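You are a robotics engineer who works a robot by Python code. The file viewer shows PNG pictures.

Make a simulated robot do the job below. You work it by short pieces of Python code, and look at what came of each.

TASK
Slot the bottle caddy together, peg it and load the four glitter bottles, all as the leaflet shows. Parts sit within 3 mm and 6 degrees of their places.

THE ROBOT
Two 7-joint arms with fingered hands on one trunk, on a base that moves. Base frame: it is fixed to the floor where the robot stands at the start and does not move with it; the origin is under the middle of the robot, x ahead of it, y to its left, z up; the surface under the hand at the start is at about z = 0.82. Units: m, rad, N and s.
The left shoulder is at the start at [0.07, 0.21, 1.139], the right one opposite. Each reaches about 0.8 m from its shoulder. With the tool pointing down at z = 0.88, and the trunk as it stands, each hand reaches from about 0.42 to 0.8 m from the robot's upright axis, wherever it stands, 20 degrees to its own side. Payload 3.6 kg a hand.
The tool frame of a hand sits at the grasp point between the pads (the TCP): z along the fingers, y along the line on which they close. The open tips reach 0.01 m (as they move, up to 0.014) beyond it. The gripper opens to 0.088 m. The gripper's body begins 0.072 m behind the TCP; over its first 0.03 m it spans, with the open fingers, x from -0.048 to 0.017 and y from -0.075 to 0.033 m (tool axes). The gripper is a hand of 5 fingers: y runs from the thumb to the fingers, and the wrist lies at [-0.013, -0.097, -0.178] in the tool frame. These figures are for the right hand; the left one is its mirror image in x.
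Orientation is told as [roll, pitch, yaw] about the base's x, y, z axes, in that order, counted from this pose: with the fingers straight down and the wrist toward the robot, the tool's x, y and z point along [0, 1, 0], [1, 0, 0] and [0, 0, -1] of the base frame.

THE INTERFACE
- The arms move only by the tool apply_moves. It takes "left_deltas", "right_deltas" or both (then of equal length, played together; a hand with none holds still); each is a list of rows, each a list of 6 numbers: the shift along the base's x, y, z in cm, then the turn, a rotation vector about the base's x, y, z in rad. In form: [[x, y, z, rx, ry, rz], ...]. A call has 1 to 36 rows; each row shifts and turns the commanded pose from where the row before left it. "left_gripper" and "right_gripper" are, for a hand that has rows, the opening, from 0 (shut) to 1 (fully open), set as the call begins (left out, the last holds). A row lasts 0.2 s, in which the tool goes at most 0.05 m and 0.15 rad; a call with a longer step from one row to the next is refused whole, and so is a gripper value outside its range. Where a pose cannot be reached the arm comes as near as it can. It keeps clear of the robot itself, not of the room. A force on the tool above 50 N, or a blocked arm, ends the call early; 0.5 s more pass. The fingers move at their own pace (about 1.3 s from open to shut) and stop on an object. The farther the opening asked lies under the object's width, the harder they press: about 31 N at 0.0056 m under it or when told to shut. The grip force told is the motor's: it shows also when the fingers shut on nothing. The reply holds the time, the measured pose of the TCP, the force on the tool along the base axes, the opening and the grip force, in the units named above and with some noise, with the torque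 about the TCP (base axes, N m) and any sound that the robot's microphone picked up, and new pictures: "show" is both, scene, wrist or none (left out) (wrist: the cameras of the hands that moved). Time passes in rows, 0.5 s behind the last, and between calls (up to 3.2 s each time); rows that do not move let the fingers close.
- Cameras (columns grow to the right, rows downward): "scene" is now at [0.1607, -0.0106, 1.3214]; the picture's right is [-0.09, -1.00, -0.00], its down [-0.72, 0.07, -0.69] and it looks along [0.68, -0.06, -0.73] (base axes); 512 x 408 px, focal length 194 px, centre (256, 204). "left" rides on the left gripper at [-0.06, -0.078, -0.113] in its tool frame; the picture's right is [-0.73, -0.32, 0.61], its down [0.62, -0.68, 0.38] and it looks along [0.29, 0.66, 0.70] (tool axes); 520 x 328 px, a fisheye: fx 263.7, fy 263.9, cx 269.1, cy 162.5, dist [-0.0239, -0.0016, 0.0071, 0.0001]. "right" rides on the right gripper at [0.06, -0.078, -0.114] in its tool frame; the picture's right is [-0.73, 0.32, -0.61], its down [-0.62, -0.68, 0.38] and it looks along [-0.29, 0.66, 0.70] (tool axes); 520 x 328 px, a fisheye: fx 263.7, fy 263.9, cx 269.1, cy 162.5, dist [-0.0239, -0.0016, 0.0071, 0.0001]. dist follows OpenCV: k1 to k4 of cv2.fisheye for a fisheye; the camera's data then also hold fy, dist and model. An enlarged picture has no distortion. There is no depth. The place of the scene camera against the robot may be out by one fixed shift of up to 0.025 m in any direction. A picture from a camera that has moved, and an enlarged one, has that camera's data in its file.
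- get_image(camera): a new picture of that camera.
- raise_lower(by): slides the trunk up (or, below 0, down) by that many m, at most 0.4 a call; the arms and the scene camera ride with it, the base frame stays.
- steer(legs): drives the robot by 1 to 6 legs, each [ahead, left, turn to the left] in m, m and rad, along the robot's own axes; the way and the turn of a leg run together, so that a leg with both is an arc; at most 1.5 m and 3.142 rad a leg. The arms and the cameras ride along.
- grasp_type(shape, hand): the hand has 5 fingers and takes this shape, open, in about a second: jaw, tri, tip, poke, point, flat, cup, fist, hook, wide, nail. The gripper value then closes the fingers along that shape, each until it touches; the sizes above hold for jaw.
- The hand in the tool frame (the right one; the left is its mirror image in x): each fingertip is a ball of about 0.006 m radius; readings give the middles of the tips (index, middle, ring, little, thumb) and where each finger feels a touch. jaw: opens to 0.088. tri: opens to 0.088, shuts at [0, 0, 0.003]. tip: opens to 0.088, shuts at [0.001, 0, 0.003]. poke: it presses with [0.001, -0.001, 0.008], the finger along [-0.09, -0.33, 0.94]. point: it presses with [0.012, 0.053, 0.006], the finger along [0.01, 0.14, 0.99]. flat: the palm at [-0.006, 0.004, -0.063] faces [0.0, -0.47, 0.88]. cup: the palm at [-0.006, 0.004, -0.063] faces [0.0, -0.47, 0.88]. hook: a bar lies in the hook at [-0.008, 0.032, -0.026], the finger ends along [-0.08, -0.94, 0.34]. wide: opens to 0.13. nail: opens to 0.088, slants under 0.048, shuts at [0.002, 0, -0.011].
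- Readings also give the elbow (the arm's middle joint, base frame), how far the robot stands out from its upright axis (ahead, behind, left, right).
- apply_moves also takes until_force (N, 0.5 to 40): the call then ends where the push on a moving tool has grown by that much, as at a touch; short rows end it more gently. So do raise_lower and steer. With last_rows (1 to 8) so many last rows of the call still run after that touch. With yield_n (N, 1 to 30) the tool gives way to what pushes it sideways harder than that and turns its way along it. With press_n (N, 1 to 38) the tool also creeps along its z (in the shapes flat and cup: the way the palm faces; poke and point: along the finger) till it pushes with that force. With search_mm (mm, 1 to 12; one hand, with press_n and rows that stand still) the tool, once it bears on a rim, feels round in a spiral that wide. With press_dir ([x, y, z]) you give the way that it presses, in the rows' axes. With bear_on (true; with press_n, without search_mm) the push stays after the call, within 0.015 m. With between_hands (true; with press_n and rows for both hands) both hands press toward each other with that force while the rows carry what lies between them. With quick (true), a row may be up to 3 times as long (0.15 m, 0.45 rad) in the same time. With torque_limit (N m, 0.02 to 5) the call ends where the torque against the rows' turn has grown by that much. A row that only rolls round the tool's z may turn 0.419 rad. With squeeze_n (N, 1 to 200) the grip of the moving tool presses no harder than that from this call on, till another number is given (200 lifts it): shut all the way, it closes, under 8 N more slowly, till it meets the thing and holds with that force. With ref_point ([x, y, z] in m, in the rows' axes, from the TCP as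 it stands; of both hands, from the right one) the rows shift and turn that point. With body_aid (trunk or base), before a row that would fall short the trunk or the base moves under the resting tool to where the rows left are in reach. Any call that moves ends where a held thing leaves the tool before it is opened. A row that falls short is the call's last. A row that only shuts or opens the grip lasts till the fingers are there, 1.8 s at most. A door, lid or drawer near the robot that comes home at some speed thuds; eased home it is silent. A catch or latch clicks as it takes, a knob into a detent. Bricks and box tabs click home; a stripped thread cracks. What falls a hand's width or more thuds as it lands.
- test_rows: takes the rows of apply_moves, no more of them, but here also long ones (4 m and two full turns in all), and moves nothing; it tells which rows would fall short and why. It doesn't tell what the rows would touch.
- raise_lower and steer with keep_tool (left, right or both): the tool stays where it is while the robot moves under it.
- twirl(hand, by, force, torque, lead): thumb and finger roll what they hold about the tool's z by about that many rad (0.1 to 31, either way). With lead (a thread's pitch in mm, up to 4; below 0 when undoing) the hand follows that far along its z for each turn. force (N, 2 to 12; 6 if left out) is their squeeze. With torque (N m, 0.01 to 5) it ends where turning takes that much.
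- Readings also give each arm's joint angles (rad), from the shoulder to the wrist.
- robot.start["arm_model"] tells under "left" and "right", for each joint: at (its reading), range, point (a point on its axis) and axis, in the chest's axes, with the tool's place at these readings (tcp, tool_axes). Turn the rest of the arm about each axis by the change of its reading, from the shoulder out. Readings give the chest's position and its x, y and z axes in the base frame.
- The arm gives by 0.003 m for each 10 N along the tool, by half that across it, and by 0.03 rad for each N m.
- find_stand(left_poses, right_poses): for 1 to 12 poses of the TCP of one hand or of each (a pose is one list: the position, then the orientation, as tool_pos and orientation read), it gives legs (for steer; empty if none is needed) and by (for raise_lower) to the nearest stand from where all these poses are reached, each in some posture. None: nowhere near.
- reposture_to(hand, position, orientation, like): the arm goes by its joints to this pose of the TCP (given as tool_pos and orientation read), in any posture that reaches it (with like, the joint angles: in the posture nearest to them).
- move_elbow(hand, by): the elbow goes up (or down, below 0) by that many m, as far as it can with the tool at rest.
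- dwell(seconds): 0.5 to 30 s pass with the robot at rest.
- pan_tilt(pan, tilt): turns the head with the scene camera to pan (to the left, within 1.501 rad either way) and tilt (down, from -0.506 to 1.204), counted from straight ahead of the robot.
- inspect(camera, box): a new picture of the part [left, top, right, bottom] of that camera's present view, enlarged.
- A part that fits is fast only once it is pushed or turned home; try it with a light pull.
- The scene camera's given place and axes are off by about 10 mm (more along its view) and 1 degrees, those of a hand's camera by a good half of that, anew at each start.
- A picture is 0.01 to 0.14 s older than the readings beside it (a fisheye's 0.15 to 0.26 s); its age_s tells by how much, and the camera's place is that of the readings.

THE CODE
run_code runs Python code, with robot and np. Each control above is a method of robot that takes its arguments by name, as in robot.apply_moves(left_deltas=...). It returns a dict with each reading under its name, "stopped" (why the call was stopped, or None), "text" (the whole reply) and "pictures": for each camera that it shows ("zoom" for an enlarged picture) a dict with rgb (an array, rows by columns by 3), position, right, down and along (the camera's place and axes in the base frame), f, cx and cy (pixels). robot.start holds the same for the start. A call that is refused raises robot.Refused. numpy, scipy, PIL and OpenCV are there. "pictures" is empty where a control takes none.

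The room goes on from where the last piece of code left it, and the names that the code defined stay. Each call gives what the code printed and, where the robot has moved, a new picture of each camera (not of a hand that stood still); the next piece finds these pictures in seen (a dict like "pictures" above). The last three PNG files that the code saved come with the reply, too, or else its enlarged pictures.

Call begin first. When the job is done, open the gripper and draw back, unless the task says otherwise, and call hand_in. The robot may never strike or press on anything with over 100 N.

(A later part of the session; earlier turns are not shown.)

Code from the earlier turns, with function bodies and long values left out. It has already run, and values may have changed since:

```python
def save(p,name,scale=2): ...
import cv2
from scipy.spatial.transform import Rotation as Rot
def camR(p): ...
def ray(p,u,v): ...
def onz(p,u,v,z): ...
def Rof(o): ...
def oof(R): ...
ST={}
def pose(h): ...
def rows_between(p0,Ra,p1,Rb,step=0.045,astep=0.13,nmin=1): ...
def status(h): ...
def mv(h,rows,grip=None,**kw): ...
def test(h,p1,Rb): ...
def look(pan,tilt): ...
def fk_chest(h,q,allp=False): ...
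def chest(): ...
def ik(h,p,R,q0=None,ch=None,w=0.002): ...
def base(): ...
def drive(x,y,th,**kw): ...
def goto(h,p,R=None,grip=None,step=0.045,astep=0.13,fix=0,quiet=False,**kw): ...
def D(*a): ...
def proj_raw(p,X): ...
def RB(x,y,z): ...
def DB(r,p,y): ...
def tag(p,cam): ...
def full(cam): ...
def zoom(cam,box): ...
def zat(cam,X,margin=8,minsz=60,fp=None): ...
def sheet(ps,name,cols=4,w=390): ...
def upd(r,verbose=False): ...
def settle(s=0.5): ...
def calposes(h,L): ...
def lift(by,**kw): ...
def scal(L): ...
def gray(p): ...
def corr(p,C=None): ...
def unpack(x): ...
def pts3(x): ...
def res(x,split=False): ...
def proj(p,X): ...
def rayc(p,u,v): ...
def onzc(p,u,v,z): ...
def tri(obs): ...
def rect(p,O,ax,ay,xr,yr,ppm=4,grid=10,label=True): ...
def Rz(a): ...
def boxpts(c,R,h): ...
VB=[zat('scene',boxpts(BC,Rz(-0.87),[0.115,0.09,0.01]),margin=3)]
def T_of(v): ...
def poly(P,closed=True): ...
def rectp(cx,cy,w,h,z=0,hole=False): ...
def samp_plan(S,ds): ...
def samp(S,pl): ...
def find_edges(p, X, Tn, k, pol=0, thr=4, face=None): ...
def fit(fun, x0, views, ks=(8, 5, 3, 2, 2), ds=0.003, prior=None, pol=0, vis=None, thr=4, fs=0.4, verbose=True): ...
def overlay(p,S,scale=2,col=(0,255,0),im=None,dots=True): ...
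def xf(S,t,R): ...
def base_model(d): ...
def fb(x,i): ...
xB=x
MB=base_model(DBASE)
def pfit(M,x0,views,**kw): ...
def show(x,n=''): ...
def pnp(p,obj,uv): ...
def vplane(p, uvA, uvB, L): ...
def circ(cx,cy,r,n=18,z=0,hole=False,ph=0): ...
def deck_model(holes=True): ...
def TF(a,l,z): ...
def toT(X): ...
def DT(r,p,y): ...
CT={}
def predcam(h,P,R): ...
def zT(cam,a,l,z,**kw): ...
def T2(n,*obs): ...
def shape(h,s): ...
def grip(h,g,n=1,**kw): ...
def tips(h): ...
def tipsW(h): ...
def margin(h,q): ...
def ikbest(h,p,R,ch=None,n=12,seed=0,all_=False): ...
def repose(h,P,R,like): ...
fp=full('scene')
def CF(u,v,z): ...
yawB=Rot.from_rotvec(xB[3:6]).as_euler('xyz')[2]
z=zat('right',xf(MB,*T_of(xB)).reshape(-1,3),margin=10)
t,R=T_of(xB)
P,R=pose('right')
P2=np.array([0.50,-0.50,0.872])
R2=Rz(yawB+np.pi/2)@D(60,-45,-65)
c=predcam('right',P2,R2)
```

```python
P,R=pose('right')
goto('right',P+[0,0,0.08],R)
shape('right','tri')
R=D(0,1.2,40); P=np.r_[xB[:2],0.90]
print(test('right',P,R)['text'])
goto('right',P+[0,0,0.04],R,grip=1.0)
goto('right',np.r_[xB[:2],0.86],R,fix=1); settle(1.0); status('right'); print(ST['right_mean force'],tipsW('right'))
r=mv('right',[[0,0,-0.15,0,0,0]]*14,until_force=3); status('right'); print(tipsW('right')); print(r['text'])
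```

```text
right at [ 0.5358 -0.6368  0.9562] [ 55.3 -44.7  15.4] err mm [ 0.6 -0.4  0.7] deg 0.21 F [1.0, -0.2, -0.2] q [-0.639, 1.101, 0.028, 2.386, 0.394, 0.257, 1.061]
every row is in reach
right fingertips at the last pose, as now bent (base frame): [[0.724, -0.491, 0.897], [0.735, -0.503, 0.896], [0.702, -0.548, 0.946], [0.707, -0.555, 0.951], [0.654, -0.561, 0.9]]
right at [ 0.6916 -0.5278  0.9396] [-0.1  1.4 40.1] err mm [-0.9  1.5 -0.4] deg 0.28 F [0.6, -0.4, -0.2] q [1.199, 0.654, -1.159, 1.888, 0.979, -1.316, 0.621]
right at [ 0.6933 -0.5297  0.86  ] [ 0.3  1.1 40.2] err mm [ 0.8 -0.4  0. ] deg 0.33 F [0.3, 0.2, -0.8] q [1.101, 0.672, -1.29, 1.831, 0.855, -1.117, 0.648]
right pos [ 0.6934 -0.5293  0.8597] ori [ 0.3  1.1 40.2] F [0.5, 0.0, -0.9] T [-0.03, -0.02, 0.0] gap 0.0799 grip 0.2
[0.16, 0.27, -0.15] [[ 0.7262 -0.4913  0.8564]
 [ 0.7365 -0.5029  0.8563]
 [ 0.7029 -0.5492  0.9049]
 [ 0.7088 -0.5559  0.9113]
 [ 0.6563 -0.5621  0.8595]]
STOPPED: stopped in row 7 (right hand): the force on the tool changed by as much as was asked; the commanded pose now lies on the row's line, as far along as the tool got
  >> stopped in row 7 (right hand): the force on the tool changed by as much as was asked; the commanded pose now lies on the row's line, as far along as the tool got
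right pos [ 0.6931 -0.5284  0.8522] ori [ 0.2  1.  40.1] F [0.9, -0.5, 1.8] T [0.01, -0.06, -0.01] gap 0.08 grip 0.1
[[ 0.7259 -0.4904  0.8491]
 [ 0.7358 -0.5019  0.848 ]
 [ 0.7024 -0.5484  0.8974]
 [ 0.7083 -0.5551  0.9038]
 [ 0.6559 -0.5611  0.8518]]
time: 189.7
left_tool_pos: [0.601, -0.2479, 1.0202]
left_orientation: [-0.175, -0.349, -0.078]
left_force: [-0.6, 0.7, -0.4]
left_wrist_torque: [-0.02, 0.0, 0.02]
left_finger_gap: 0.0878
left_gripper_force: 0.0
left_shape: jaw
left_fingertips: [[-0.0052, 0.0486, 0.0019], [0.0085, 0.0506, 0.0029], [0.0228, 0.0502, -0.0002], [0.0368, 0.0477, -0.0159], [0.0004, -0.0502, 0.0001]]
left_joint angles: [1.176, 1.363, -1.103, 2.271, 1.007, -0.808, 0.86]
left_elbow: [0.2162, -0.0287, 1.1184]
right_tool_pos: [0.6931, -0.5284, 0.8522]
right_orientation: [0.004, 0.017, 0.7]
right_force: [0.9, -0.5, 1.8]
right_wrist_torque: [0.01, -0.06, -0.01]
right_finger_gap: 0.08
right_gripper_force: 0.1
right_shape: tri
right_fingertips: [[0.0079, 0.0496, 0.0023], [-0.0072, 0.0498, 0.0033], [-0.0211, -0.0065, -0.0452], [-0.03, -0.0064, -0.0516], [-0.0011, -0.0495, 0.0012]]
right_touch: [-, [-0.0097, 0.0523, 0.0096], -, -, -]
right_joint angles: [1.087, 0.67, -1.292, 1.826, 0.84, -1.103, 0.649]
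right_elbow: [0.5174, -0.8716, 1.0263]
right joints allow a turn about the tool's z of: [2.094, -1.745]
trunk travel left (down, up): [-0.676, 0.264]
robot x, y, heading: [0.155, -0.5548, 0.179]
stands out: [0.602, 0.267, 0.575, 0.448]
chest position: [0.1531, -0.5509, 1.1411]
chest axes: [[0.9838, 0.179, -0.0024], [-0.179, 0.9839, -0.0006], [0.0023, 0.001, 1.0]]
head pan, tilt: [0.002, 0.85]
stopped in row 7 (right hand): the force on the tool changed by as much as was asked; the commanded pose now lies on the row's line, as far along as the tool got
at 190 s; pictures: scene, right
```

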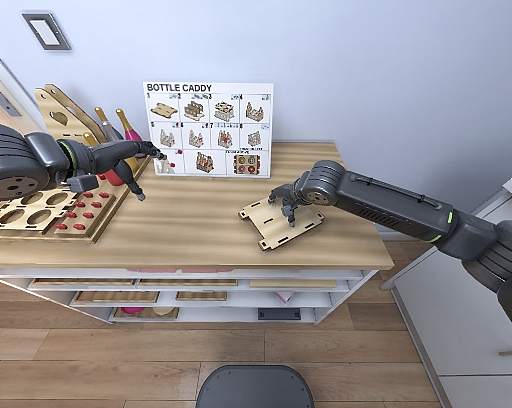

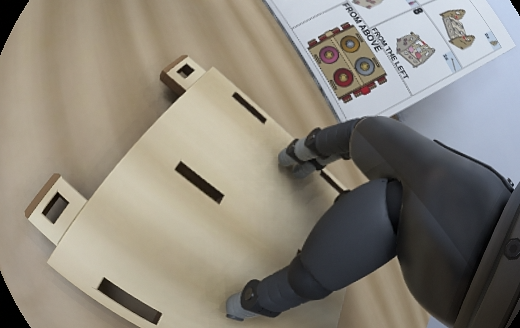

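```python
_seen_lines=True
def upd(r,verbose=False):
    for h in('left','right'):
        if h+'_tool_pos' in r:
            ST[h+'_touch']=None; ST[h+'_mean force']=None
    for k,v in r.items():
        if k not in('pictures','text'): ST[k]=v
    ST['text']=r['text']
    for line in r['text'].split('\n'):
        k=line.split(':')[0]
        if 'joints allow' in k: continue
        if not (k.startswith('left_') or k.startswith('right_') or k in('time','trunk travel left (down, up)','robot x, y, heading','stands out','chest position','chest axes','head pan, tilt')): print('  >>',line.replace("; the commanded pose now lies on the row's line, as far along as the tool got",''))
    return r
def status(h):
    print(h,'pos',np.array(ST[h+'_tool_pos']),'ori',np.round(np.degrees(ST[h+'_orientation']),1),'F',ST.get(h+'_mean force') or ST[h+'_force'],'T',ST[h+'_wrist_torque'],'gap',ST[h+'_finger_gap'],'grip',ST[h+'_gripper_force'],'touch',ST.get(h+'_touch'))
P,R=pose('right')
ax=R[:,0]
mv('right',[list([0,0,0])+list(-ax*np.radians(2.2))]); status('right'); print(tipsW('right')[:,2])
mv('right',[[0,0,-0.1,0,0,0]]*6,until_force=6); settle(); status('right'); print(tipsW('right')[:,2])
```

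```text
right pos [ 0.6942 -0.5289  0.8533] ori [ 0.1 -1.3 40. ] F [-0.9, -0.3, -0.7] T [0.01, -0.02, -0.03] gap 0.0799 grip 0.1 touch None
[0.8522 0.8511 0.8983 0.9047 0.851 ]
  >> stopped in row 6 (right hand): the force on the tool changed by as much as was asked
right pos [ 0.6938 -0.5287  0.8517] ori [ 0.1 -1.5 39.9] F [0.75, -0.2, 2.57] T [-0.02, -0.06, -0.01] gap 0.0856 grip 0.1 touch [None, [-0.0094, 0.0516, 0.0098], None, None, [0.0003, -0.0495, 0.0072]]
[0.8507 0.8497 0.8967 0.9031 0.8493]
at 196 s; pictures: scene, right
```

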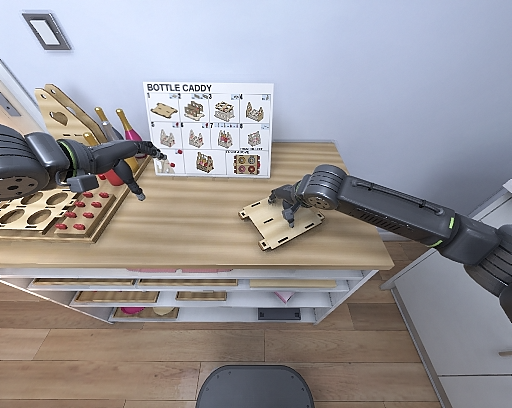

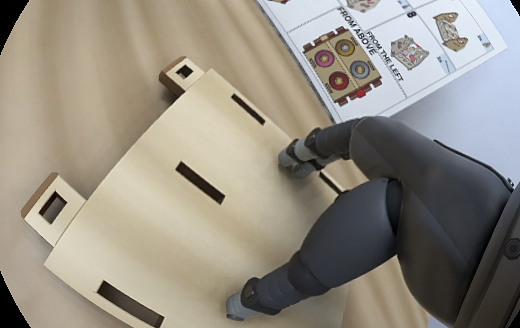

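```python
def basefit(x0,cam='scene',M=None,**kw):
    M=MB if M is None else M
    z=zat(cam,xf(M,*T_of(x0)).reshape(-1,3),margin=4); basefit.z=z
    return pfit(M,x0[:6],[z],pol=1,**kw)
def rotx(x,a,about=None):
    t,R=T_of(x); about=t if about is None else about
    return np.r_[about+Rz(a)@(t-about),Rot.from_matrix(Rz(a)@R).as_rotvec()]
mv('right',[[0]*6]*3+[[0,0,0,0,0,-np.radians(2)]]*4,press_n=6); status('right')
x=basefit(rotx(xB,np.radians(-6)),ks=(20,12,8,5,3,2)); show(x); save(overlay(basefit.z,xf(MB,*T_of(x))),'a.png',1)
```

```text
right pos [ 0.6934 -0.5283  0.8516] ori [ 0.5 -1.3 32.2] F [0.6, -0.1, 6.6] T [-0.02, -0.09, 0.13] gap 0.0765 grip 0.1 touch [None, [-0.0106, 0.0535, 0.0091], None, None, [-0.0011, -0.0502, 0.0068]]
fit: ['scene 384/504 in 371 med 0.09']
 t [ 0.6923 -0.5291  0.8408] rpy [ -0.01   0.05 -49.39]
at 199 s; pictures: scene, right, a.png
```

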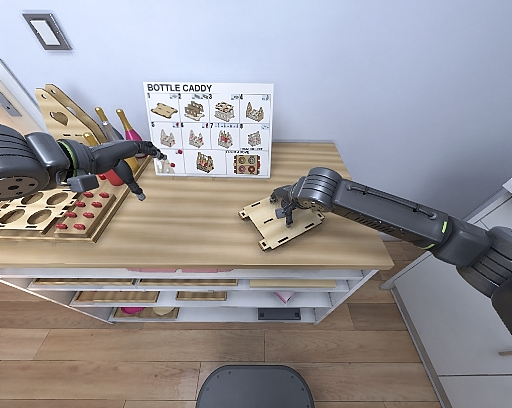

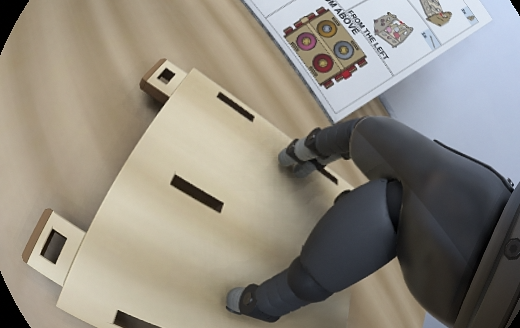

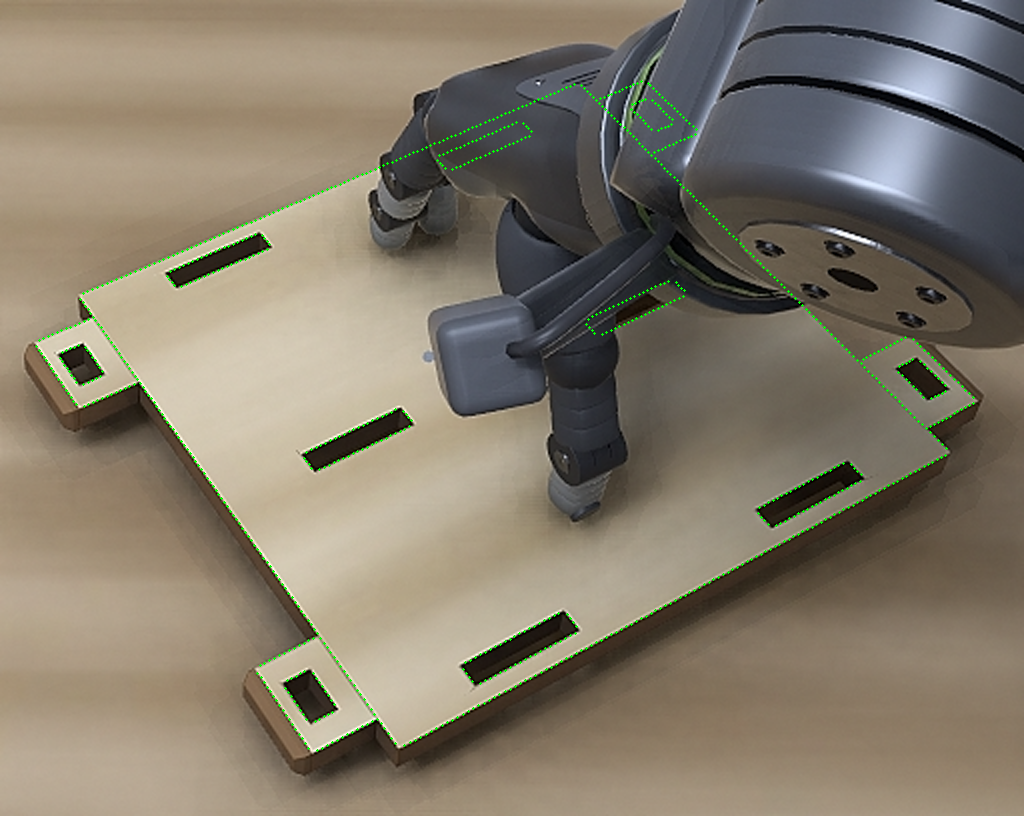

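```python
def CF(u,v,z): return np.r_[xB[:2],0]+Rz(yawB)@np.array([u,v,z])
def DC(r,p,y): return Rz(yawB+np.pi/2)@D(r,p,y)
def toC(X): return (np.array(X)-np.r_[xB[:2],0])@Rz(yawB)
mv('right',[[0,0,2,0,0,0]]*2)
shape('right','tip')
goto('right',CF(-0.097,-0.058,0.88),DC(0,0,0),grip=0.55,fix=1); settle()
goto('right',CF(-0.097,-0.058,0.856),DC(0,0,0),fix=1); settle(); status('right'); print(toC(tipsW('right')))
P,R=pose('right')
def hz(h,half=0.04,off=(0,0,0)):
    P,R=pose(h); return zat(h,boxpts(P+np.array(off),np.eye(3),np.ones(3)*half*0.7),margin=2)
def sz(P,half=0.05): return zat('scene',boxpts(np.array(P),np.eye(3),np.ones(3)*half*0.7),margin=2,minsz=50)
a=hz('right',0.04,(0,0,-0.01)); b=sz(P)
def mark(p,X,im=None,scale=2,col=(255,0,0),r=None):
    if im is None: im=cv2.resize(p['rgb'],None,fx=scale,fy=scale,interpolation=cv2.INTER_CUBIC)
    X=np.atleast_2d(X); c=corr(p)
    for (u,v),x in zip(proj(p,X)*scale,X):
        if not np.isfinite(u+v) or abs(u)+abs(v)>1e5: continue
        rr=3 if r is None else int(r*c['f']*scale/((x-c['position'])@c['along']))
        cv2.circle(im,(int(u),int(v)),abs(rr),col,1)
    return im
sheet([mark(p,tipsW('right')[[0,4]],overlay(p,xf(MB,*T_of(xB))),r=0.006) for p in(a,b)],'a.png',2,800)
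```

```text
right at [ 0.5849 -0.4931  0.8808] [-0.3  0.1 40.6] err mm [-0.5  0.2  0.8] deg 0.29 F [-0.6, -0.2, 0.0] q [1.269, 0.639, -1.543, 2.187, 0.714, -1.264, 1.1]
right at [ 0.586  -0.4929  0.8564] [ 0.2 -0.  40.6] err mm [0.6 0.4 0.4] deg 0.23 F [0.5, 0.5, 0.0] q [1.232, 0.637, -1.585, 2.155, 0.654, -1.211, 1.112]
right pos [ 0.5861 -0.4927  0.8565] ori [ 0.2 -0.1 40.6] F [-0.05, -0.4, 0.16] T [0.0, 0.0, 0.0] gap 0.0483 grip 0.0 touch None
[[-0.0979 -0.0263  0.8546]
 [-0.0902 -0.06    0.8959]
 [-0.0759 -0.0636  0.9032]
 [-0.0657 -0.064   0.9091]
 [-0.0974 -0.0877  0.8537]]
at 207 s; pictures: scene, right, a.png
```

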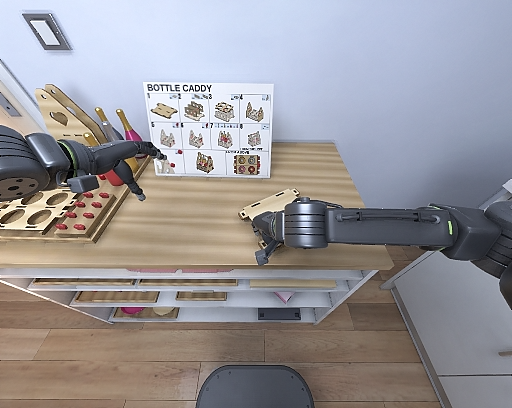

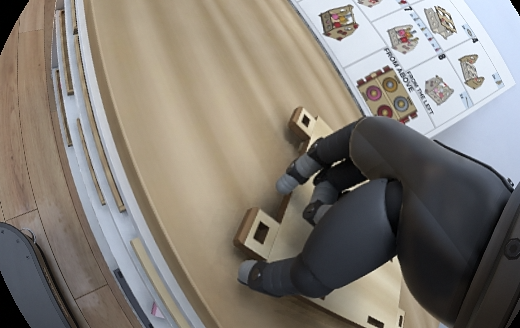

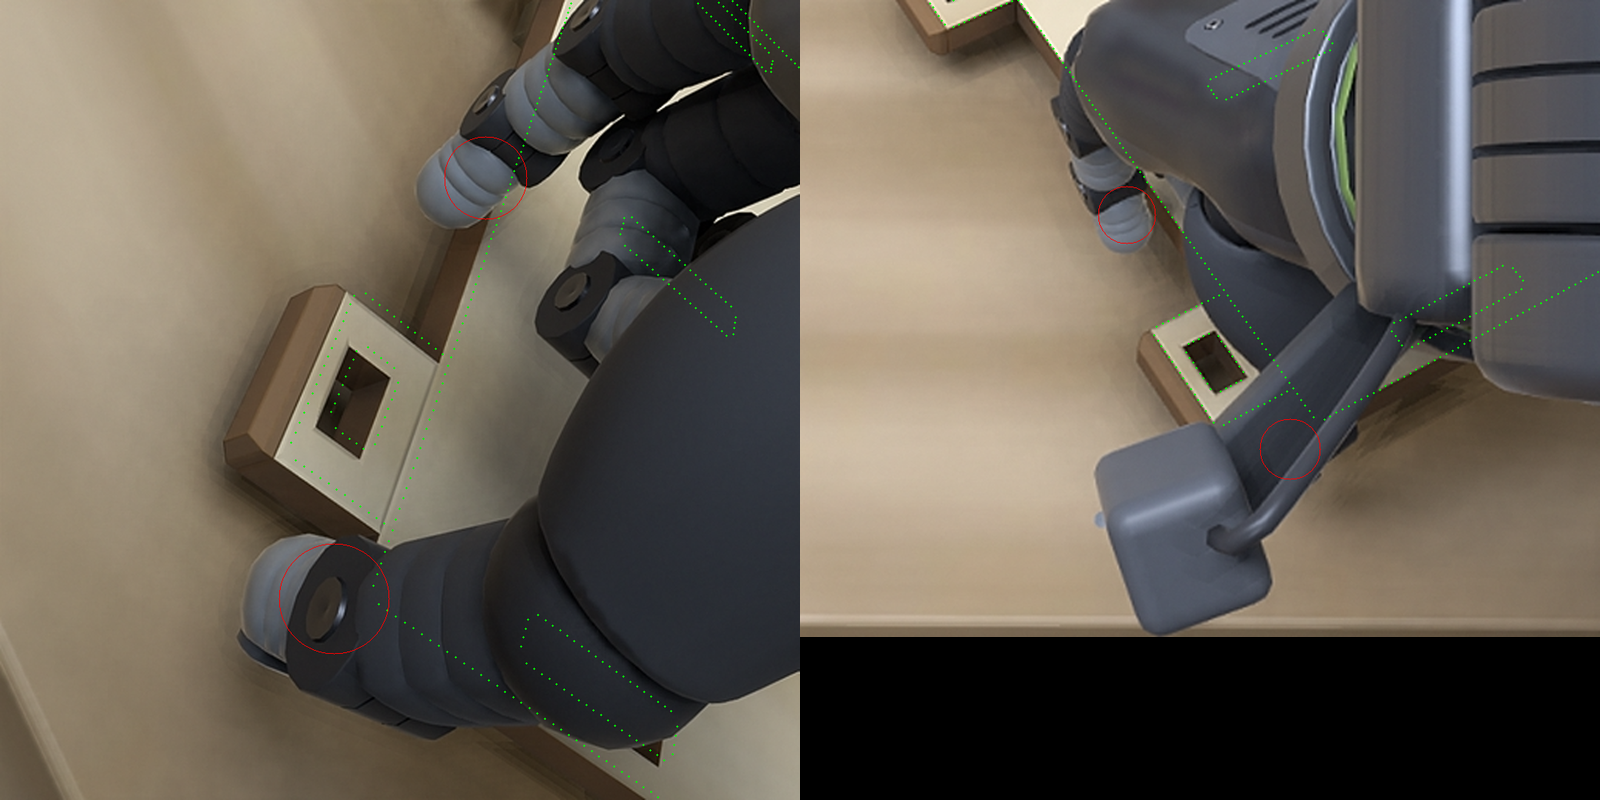

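```python
goto('right',CF(-0.0965,-0.058,0.842),DC(0,0,0),step=0.004,until_force=4)
grip('right',0.0,squeeze_n=15); settle(); status('right'); print(np.round(tips('right')*1e3,1))
P,R=pose('right')
ref=CF(0,0,P[2])-P
mv('right',[[0,0,0,0,0,-np.radians(1)]]*6,ref_point=[float(v) for v in ref],until_force=8); settle(); status('right')
x=basefit(rotx(xB,np.radians(-4)),ks=(20,12,8,5,3,2)); show(x); save(overlay(basefit.z,xf(MB,*T_of(x))),'a.png',1)
```

```text
right at [ 0.5857 -0.494   0.8422] [-0.5 -0.1 40.7] err mm [ 0.  -0.3  0.2] deg 0.54 F [0.6, -0.1, -0.3] q [1.203, 0.632, -1.602, 2.142, 0.606, -1.203, 1.117]
right pos [ 0.5858 -0.4941  0.8421] ori [-0.4 -0.1 40.7] F [-0.5, 0.55, 0.43] T [0.01, 0.0, -0.01] gap 0.0193 grip 14.6 touch [[0.0001, 0.0121, 0.0026], None, None, None, [0.0011, -0.0142, 0.0017]]
[[  0.2  14.5   2.2]
 [ -7.5  -3.6 -48.1]
 [-21.   -6.5 -54.3]
 [-31.2  -5.6 -58.2]
 [  0.8 -18.3   1.7]]
right pos [ 0.5897 -0.483   0.8404] ori [-0.6 -0.2 34.5] F [0.58, -0.6, 1.24] T [0.01, -0.01, 0.05] gap 0.0208 grip 14.8 touch [[0.0058, 0.0121, 0.0038], None, None, None, [0.0027, -0.014, 0.0023]]
fit: ['scene 93/504 in 45 med 0.72']
 t [ 0.6583 -0.5262  0.8857] rpy [ -0.83   4.06 -50.48]
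at 213 s; pictures: scene, right, a.png
```

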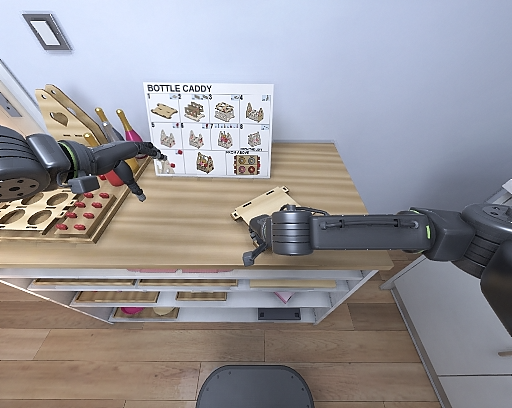

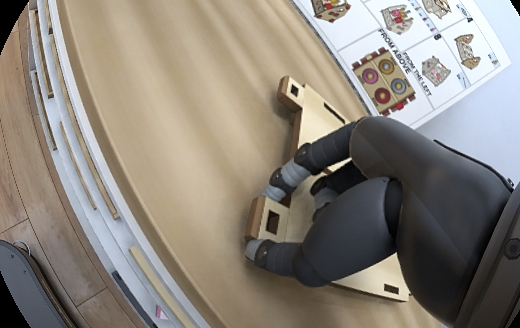

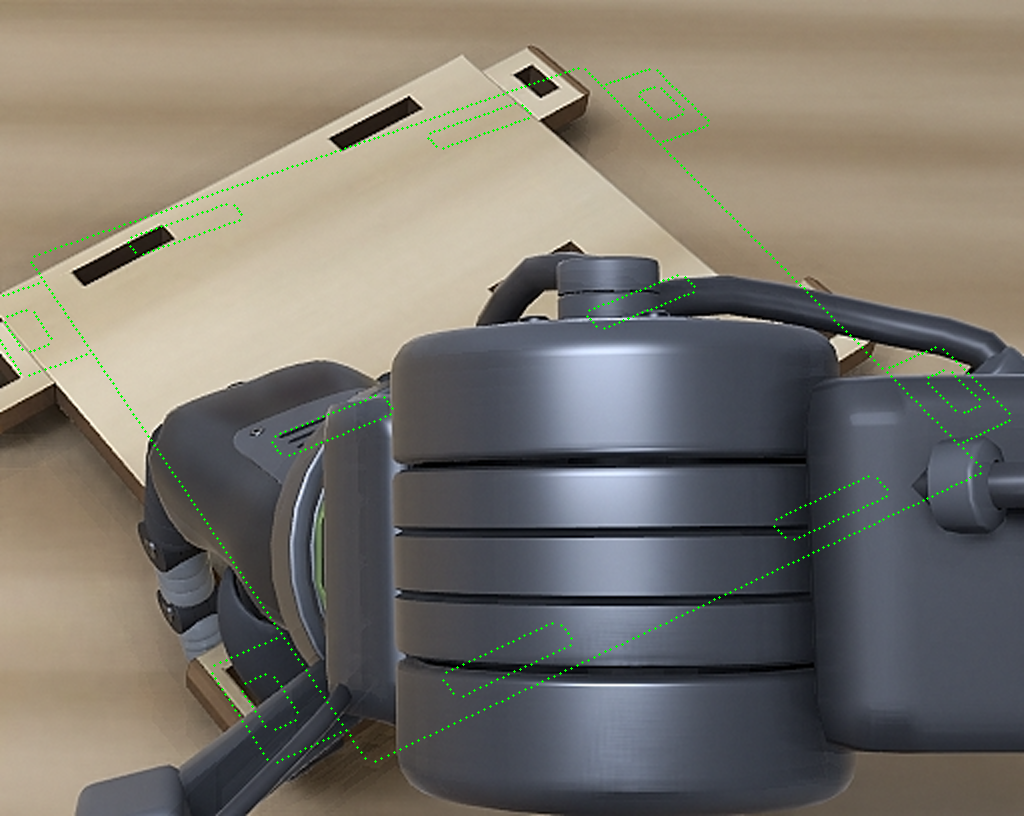

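```python
grip('right',0.5,squeeze_n=200)
mv('right',[[0,0,2,0,0,0]]*3)
goto('right',RB(0.5,-0.22,1.0),DB(10,-15,15))
def planar_search(M,x0,p,angs,dxy,step,k=3,ds=0.004):
    # brute force over yaw and shift by edge support
    g=cv2.GaussianBlur(cv2.cvtColor(p['rgb'],cv2.COLOR_RGB2GRAY).astype(np.float32),(0,0),2.0)
    gx=cv2.Sobel(g,cv2.CV_32F,1,0); gy=cv2.Sobel(g,cv2.CV_32F,0,1); c=corr(p); best=(-1e9,None)
    X,Tn=samp(M,samp_plan(M,ds)); Tn/=np.linalg.norm(Tn,axis=1)[:,None]
    for a in angs:
        t,R=T_of(rotx(x0,a)); Xw=X@R.T+t; uv=proj_raw(c,Xw); tt=proj_raw(c,Xw+Tn@R.T*1e-4)-uv; tt/=np.linalg.norm(tt,axis=1)[:,None]; n=np.c_[tt[:,1],-tt[:,0]]
        for dx in np.arange(-dxy,dxy+1e-9,step):
            for dy in np.arange(-dxy,dxy+1e-9,step):
                uv=proj_raw(c,Xw+[dx,dy,0]).astype(int); ok=(uv[:,0]>=0)&(uv[:,1]>=0)&(uv[:,0]<g.shape[1])&(uv[:,1]<g.shape[0]); uv=uv[ok]
                sc=np.clip(gx[uv[:,1],uv[:,0]]*n[ok,0]+gy[uv[:,1],uv[:,0]]*n[ok,1],-40,60).sum()
                if sc>best[0]: best=(sc,np.r_[t+[dx,dy,0],Rot.from_matrix(R).as_rotvec()])
    return best[1]
def refind(x0,M=None,da=16,dxy=0.03):
    M=MB if M is None else M
    z=zat('scene',xf(M,*T_of(x0)).reshape(-1,3),margin=14); refind.z=z
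    x=planar_search(M,x0,z,np.radians(np.arange(-da,da+.1,2)),dxy,0.003)
    x=pfit(M,x,[z],pol=1,ks=(8,5,3,2)); show(x); return x
xB0=xB[:6].copy()
x=refind(xB0); save(overlay(refind.z,xf(MB,*T_of(x))),'a.png',1)
```

```text
right at [ 0.6862 -0.6834  0.9995] [ 10.4 -14.8  25.6] err mm [ 0.  -1.1 -0.5] deg 0.62 F [-0.1, -0.4, 0.8] q [1.592, 1.349, -1.587, 2.201, 1.1, -0.749, 0.834]
fit: ['scene 497/504 in 485 med 0.06']
 t [ 0.6901 -0.5268  0.8407] rpy [  0.03   0.05 -55.1 ]
at 218 s; pictures: scene, right, a.png
```

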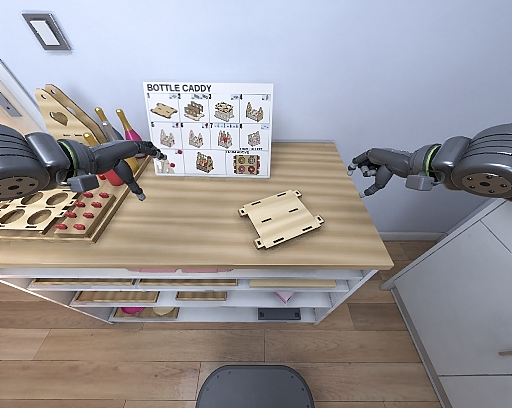

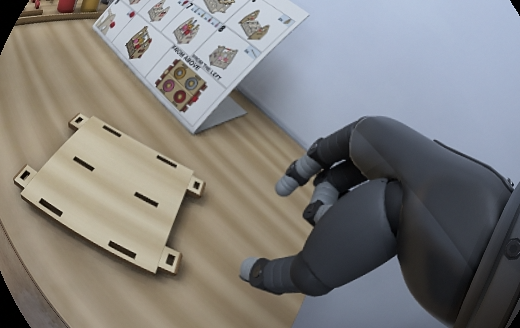

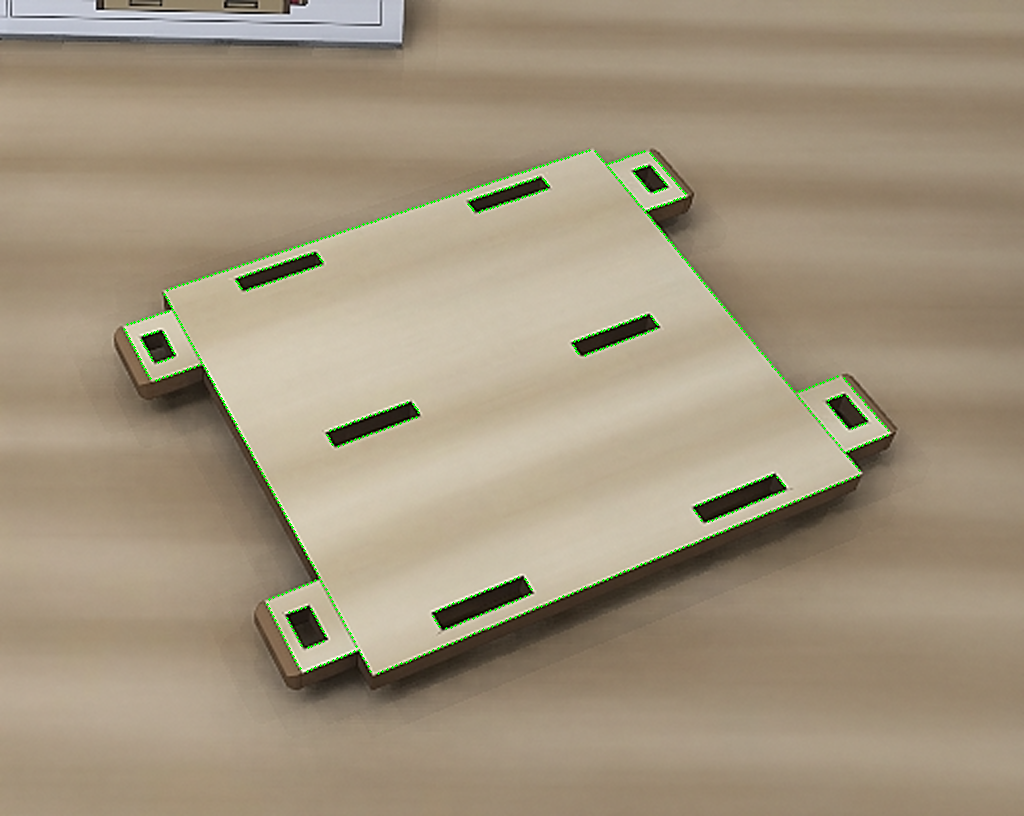

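```python
xB=x.copy(); yawB=Rot.from_rotvec(xB[3:6]).as_euler('xyz')[2]
z=basefit.z
y=pnp(z,[(.085,.08,0),(-.045,.072,0),(.045,.072,0),(.0956,.058,0),(-.085,.045,0),(-.103,-.045,0)],np.array([(463,55),(123,255),(375,122),(535,82),(55,385),(196,660)])/2); show(y)
y=pfit(MB,y,[z],pol=1); show(y); save(overlay(z,xf(MB,*T_of(y))),'a.png',1)
```

```text
t [ 0.697  -0.5048  0.8401] rpy [  0.62  -0.03 -43.77]
fit: ['scene 284/504 in 244 med 0.14']
 t [ 0.6973 -0.5049  0.8403] rpy [  0.07  -0.01 -43.83]
at 218 s; pictures: a.png
```

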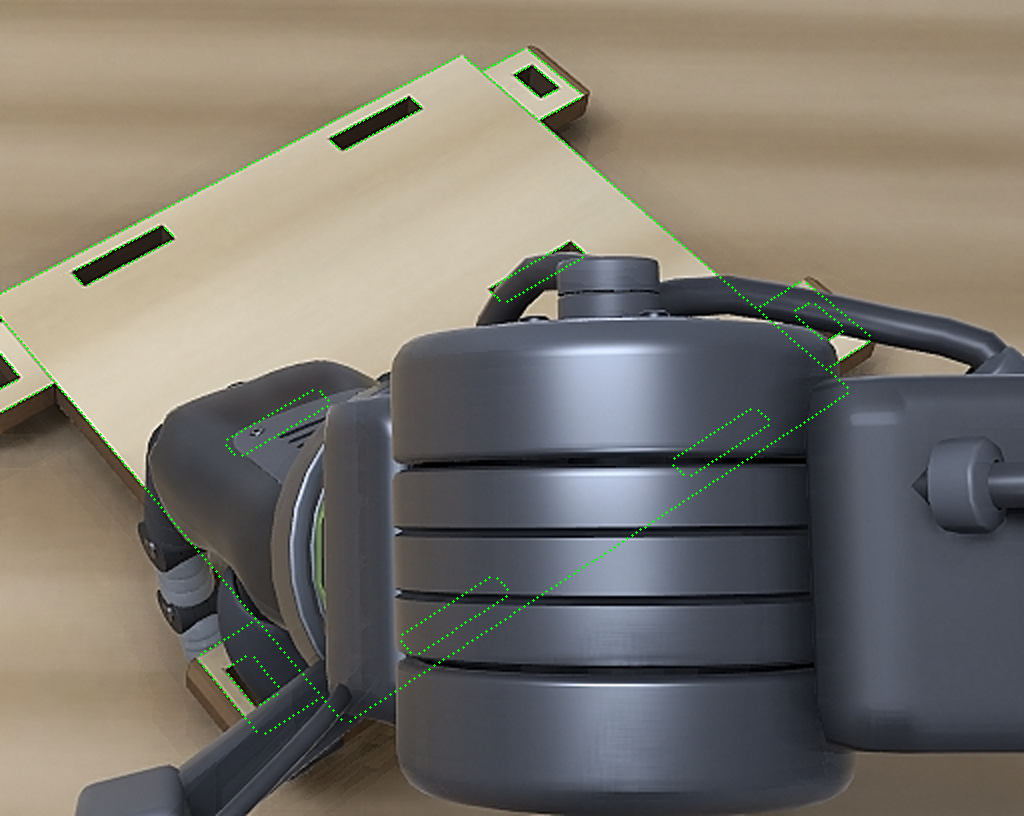

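```python
goto('right',CF(-0.097,-0.058,0.89),DC(0,0,0),grip=0.5,fix=1)
goto('right',CF(-0.0965,-0.058,0.856),DC(0,0,0),fix=1)
goto('right',CF(-0.0965,-0.058,0.842),DC(0,0,0),step=0.004,until_force=4)
grip('right',0.0,squeeze_n=7); settle(); status('right'); print(np.round(tips('right')[[0,4]]*1e3,1))
pics=[full('right')]
x=refind(xB)
P,R=pose('right'); ref=CF(0,0,P[2])-P
mv('right',[[0,0,0,0,0,-np.radians(1)]]*10,ref_point=[float(v) for v in ref],until_force=8); settle(); status('right'); print(np.round(tips('right')[[0,4]]*1e3,1))
pics.append(full('right')); x=refind(rotx(xB,np.radians(-8)))
sheet(pics+[overlay(refind.z,xf(MB,*T_of(x)))],'a.png',3,520)
```

```text
right at [ 0.5881 -0.4828  0.8901] [-0.1 -0.1 35.1] err mm [ 1.1 -2.4  0.1] deg 0.26 F [0.4, 0.8, 0.8] q [1.484, 0.565, -1.738, 2.168, 0.75, -1.236, 1.342]
right at [ 0.5884 -0.4811  0.8555] [ 0.4 -0.1 34.5] err mm [ 1.1 -0.3 -0.5] deg 0.54 F [0.3, -0.2, 0.6] q [1.407, 0.553, -1.77, 2.131, 0.654, -1.208, 1.365]
right at [ 0.5854 -0.481   0.8431] [-0.1  0.1 35. ] err mm [-1.9 -0.2  1.1] deg 0.17 F [-0.1, 0.3, -0.8] q [1.379, 0.548, -1.785, 2.115, 0.623, -1.196, 1.361]
right pos [ 0.5856 -0.4806  0.8433] ori [-0.1  0.1 35. ] F [-0.32, -0.03, 0.3] T [0.01, -0.05, 0.01] gap 0.0215 grip 7.2 touch [[-0.0002, 0.0131, 0.0029], None, None, None, [0.0003, -0.0131, 0.0017]]
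[[ -0.4  17.2   2.4]
 [  0.3 -16.9   2.3]]
fit: ['scene 286/504 in 239 med 0.12']
 t [ 0.6908 -0.5266  0.8403] rpy [ -0.5   -0.19 -55.3 ]
right pos [ 0.5947 -0.4637  0.8427] ori [-0.3  0.2 25.3] F [-0.12, 0.83, -0.39] T [-0.01, -0.01, 0.06] gap 0.0214 grip 7.3 touch [[-0.0002, 0.0134, 0.0029], None, None, None, [-0.0002, -0.0129, 0.002]]
[[ -0.4  17.2   2.4]
 [ -1.4 -16.8   2.1]]
fit: ['scene 249/504 in 217 med 0.12']
 t [ 0.6949 -0.5206  0.8398] rpy [  0.23  -0.21 -61.28]
at 229 s; pictures: scene, right, a.png
```

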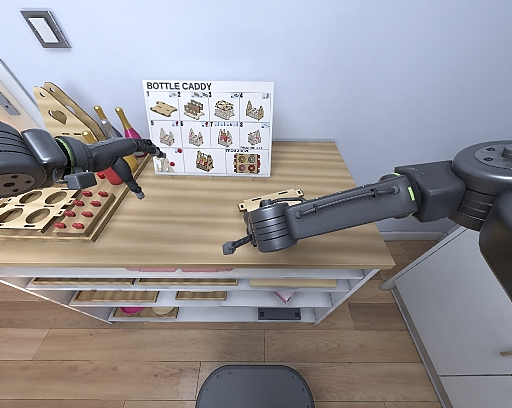

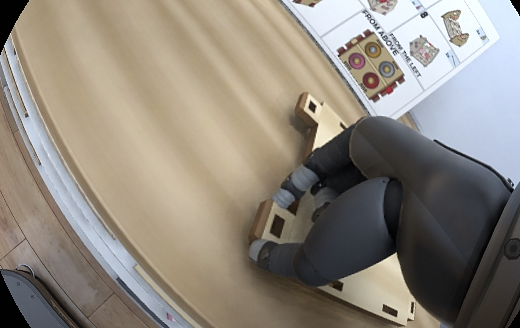

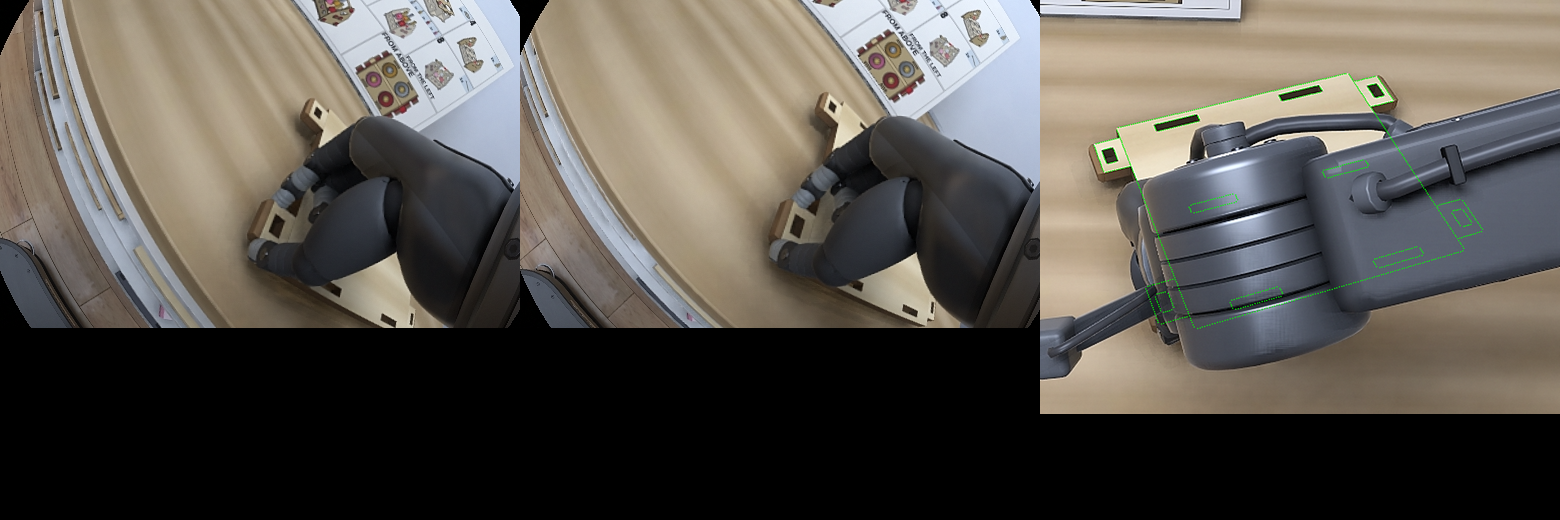

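```python
P,R=pose('right'); ref=np.r_[x[:2],P[2]]-P
mv('right',[[-0.03,-0.03,0,0,0,-np.radians(1)]]*13,ref_point=[float(v) for v in ref],until_force=8); settle(); status('right')
grip('right',0.5)
mv('right',[[0,0,2,0,0,0]]*3)
goto('right',RB(0.5,-0.24,1.0),DB(10,-15,15))
x=refind(rotx(x,np.radians(-12))); save(overlay(refind.z,xf(MB,*T_of(x))),'a.png',1)
xB=x.copy(); yawB=Rot.from_rotvec(xB[3:6]).as_euler('xyz')[2]; print(xB[:2]-xB0[:2])
```

```text
right pos [ 0.6072 -0.4466  0.8421] ori [-0.3  0.2 12.1] F [0.12, 0.35, -0.35] T [0.02, 0.0, 0.05] gap 0.0221 grip 7.1 touch [[0.0005, 0.0129, 0.0035], None, None, None, [0.0006, -0.0127, 0.0017]]
right at [ 0.6915 -0.7012  1.0002] [ 10.4 -15.2  25.2] err mm [1.8 0.7 0.2] deg 0.45 F [-0.2, 0.2, -0.1] q [2.124, 1.358, -2.159, 2.176, 1.161, -0.628, 0.826]
fit: ['scene 501/504 in 484 med 0.14']
 t [ 0.6974 -0.5162  0.8407] rpy [  0.04   0.03 -68.89]
[0.0049 0.0131]
at 237 s; pictures: scene, right, a.png
```

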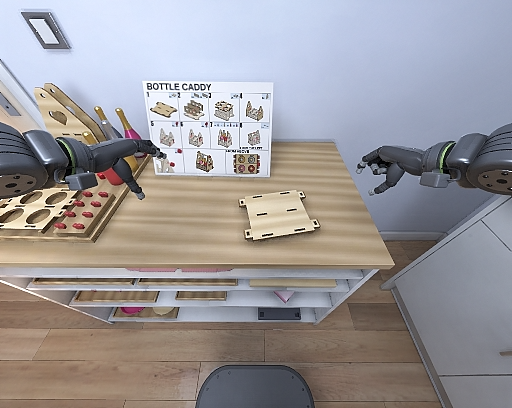

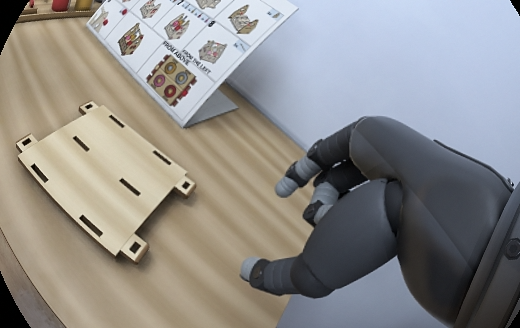

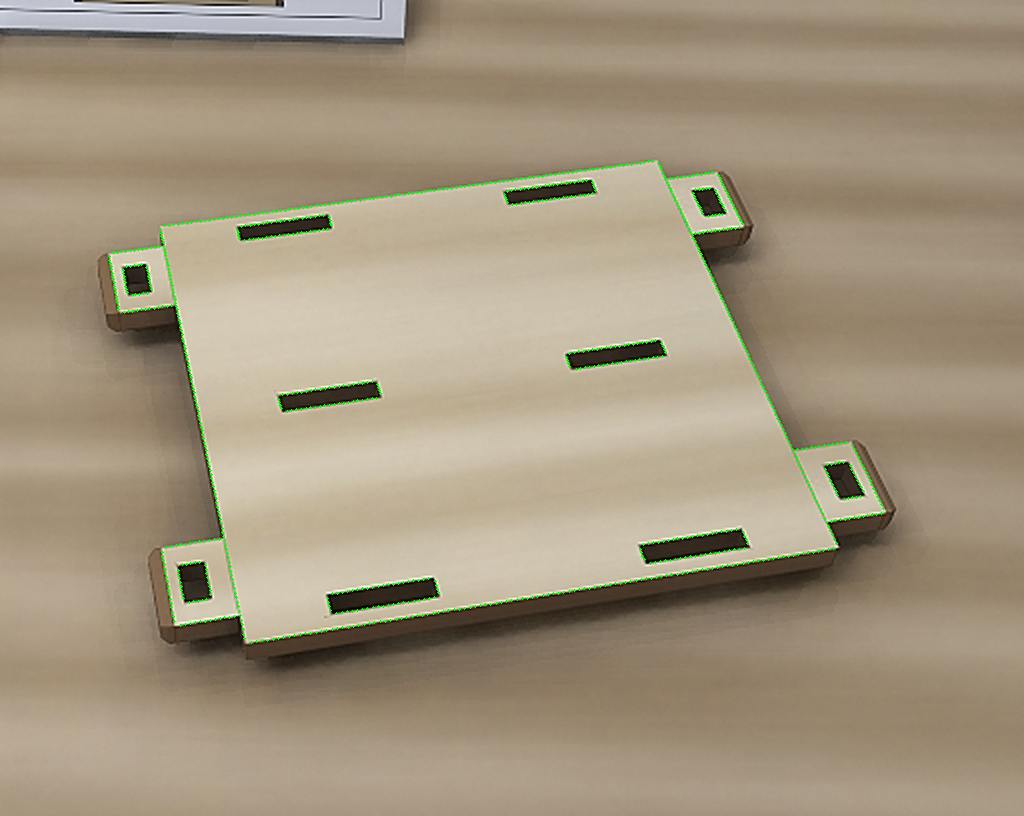

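```python
def camtrue(z,M=None,xM=None,**kw):
    # register a hand-camera picture on a known thing; returns picture with its true pose
    M=MB if M is None else M; xM=xB if xM is None else xM
    y=pfit(M,xM[:6],[z],pol=1,**kw); t,R=T_of(y); t0,R0_=T_of(xM); dR=R0_@R.T
    c=dict(corr(z)); c['position']=dR@(c['position']-t)+t0; c['right'],c['down'],c['along']=(dR@camR(c)).T
    return c
def truetool(c):
    h=c['cam']; R=camR(c)@CT[h][1].T; return c['position']-R@CT[h][0],R
goto('right',CF(0.10,-0.02,0.92),DC(10,-5,0)); settle()
box=None
def probe(n):
    z=zat('right',xf(MB,*T_of(xB)).reshape(-1,3),margin=3); c=camtrue(z,ks=(10,6,3,2),verbose=False); P,R=truetool(c); p,Rr=pose('right')
    print(n,'read',np.round(toC(p)*1e3,1),np.degrees(oof(Rr)).round(2),'true-read',np.round((toC(P)-toC(p))*1e3,1),np.degrees(Rot.from_matrix(R@Rr.T).as_rotvec()).round(2))
probe('start')
for d in [(0.05,0,0),(0.05,0,0),(0.05,0,0),(-0.05,0,0),(-0.05,0,0),(0,0.05,0),(0,0.05,0),(0,-0.05,0),(0,-0.05,0),(0,0,-0.1),(0,0,-0.1),(0,0,0.1),(0,0,0)]:
    dd=Rz(yawB)@d
    mv('right',[list(dd)+[0,0,0]]); probe(d)
```

```text
right at [ 0.7129 -0.6178  0.921 ] [ 9.5 -4.9 21.4] err mm [-1.9 -1.1  1. ] deg 0.55 F [0.0, 0.4, 0.7] q [1.868, 0.944, -2.105, 2.002, 0.949, -0.698, 1.26]
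start read [100.2 -21.8 920.8] [ 9.4  -4.98 21.37] true-read [-0.9  2.2  0.6] [-0.1   0.2  -0.07]
(0.05, 0, 0) read [101.7 -21.  921.5] [ 9.4  -4.87 21.37] true-read [-2.3  1.2 -0.1] [-0.06  0.09 -0.07]
(0.05, 0, 0) read [101.4 -22.2 919.4] [ 9.4  -4.98 21.37] true-read [-1.2  3.2  2.6] [-0.13  0.16 -0.07]
(0.05, 0, 0) read [101.9 -22.3 919.5] [ 9.4  -4.98 21.37] true-read [-1.1  2.4  1.9] [-0.11  0.14 -0.07]
(-0.05, 0, 0) read [102.2 -22.3 921.3] [ 9.4  -4.98 21.37] true-read [-0.8  2.3  0.4] [-0.12  0.19 -0.05]
(-0.05, 0, 0) read [101.6 -20.7 919.6] [ 9.4  -4.98 21.37] true-read [-0.9  0.9  1.7] [-0.09  0.18 -0.08]
(0, 0.05, 0) read [101.6 -20.8 920. ] [ 9.4  -4.98 21.37] true-read [-1.2  1.1  1.5] [-0.11  0.2  -0.07]
(0, 0.05, 0) read [ 99.8 -19.6 920.7] [ 9.4  -4.87 21.37] true-read [0.7 0.1 1.1] [-0.07  0.08 -0.08]
(0, -0.05, 0) read [ 99.8 -19.5 920.9] [ 9.4  -4.98 21.37] true-read [0.7 0.9 1.2] [-0.12  0.2  -0.08]
(0, -0.05, 0) read [102.  -21.1 919.7] [ 9.4  -4.98 21.37] true-read [-1.6  2.4  2.4] [-0.11  0.18 -0.07]
(0, 0, -0.1) read [102.2 -21.3 919.4] [ 9.4  -4.98 21.37] true-read [-1.2  1.5  2.1] [-0.1   0.17 -0.06]
(0, 0, -0.1) read [100.9 -21.4 920.1] [ 9.4  -4.98 21.37] true-read [-0.   1.7  1. ] [-0.1   0.18 -0.07]
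(0, 0, 0.1) read [100.8 -21.4 919.8] [ 9.4  -4.98 21.37] true-read [-0.1  1.8  0.9] [-0.11  0.16 -0.08]
(0, 0, 0) read [100.7 -21.5 919.7] [ 9.4  -4.98 21.37] true-read [-0.1  1.9  0.8] [-0.11  0.17 -0.07]
at 245 s; pictures: scene, right, 410_zoom.png, 413_zoom.png, 416_zoom.png
```

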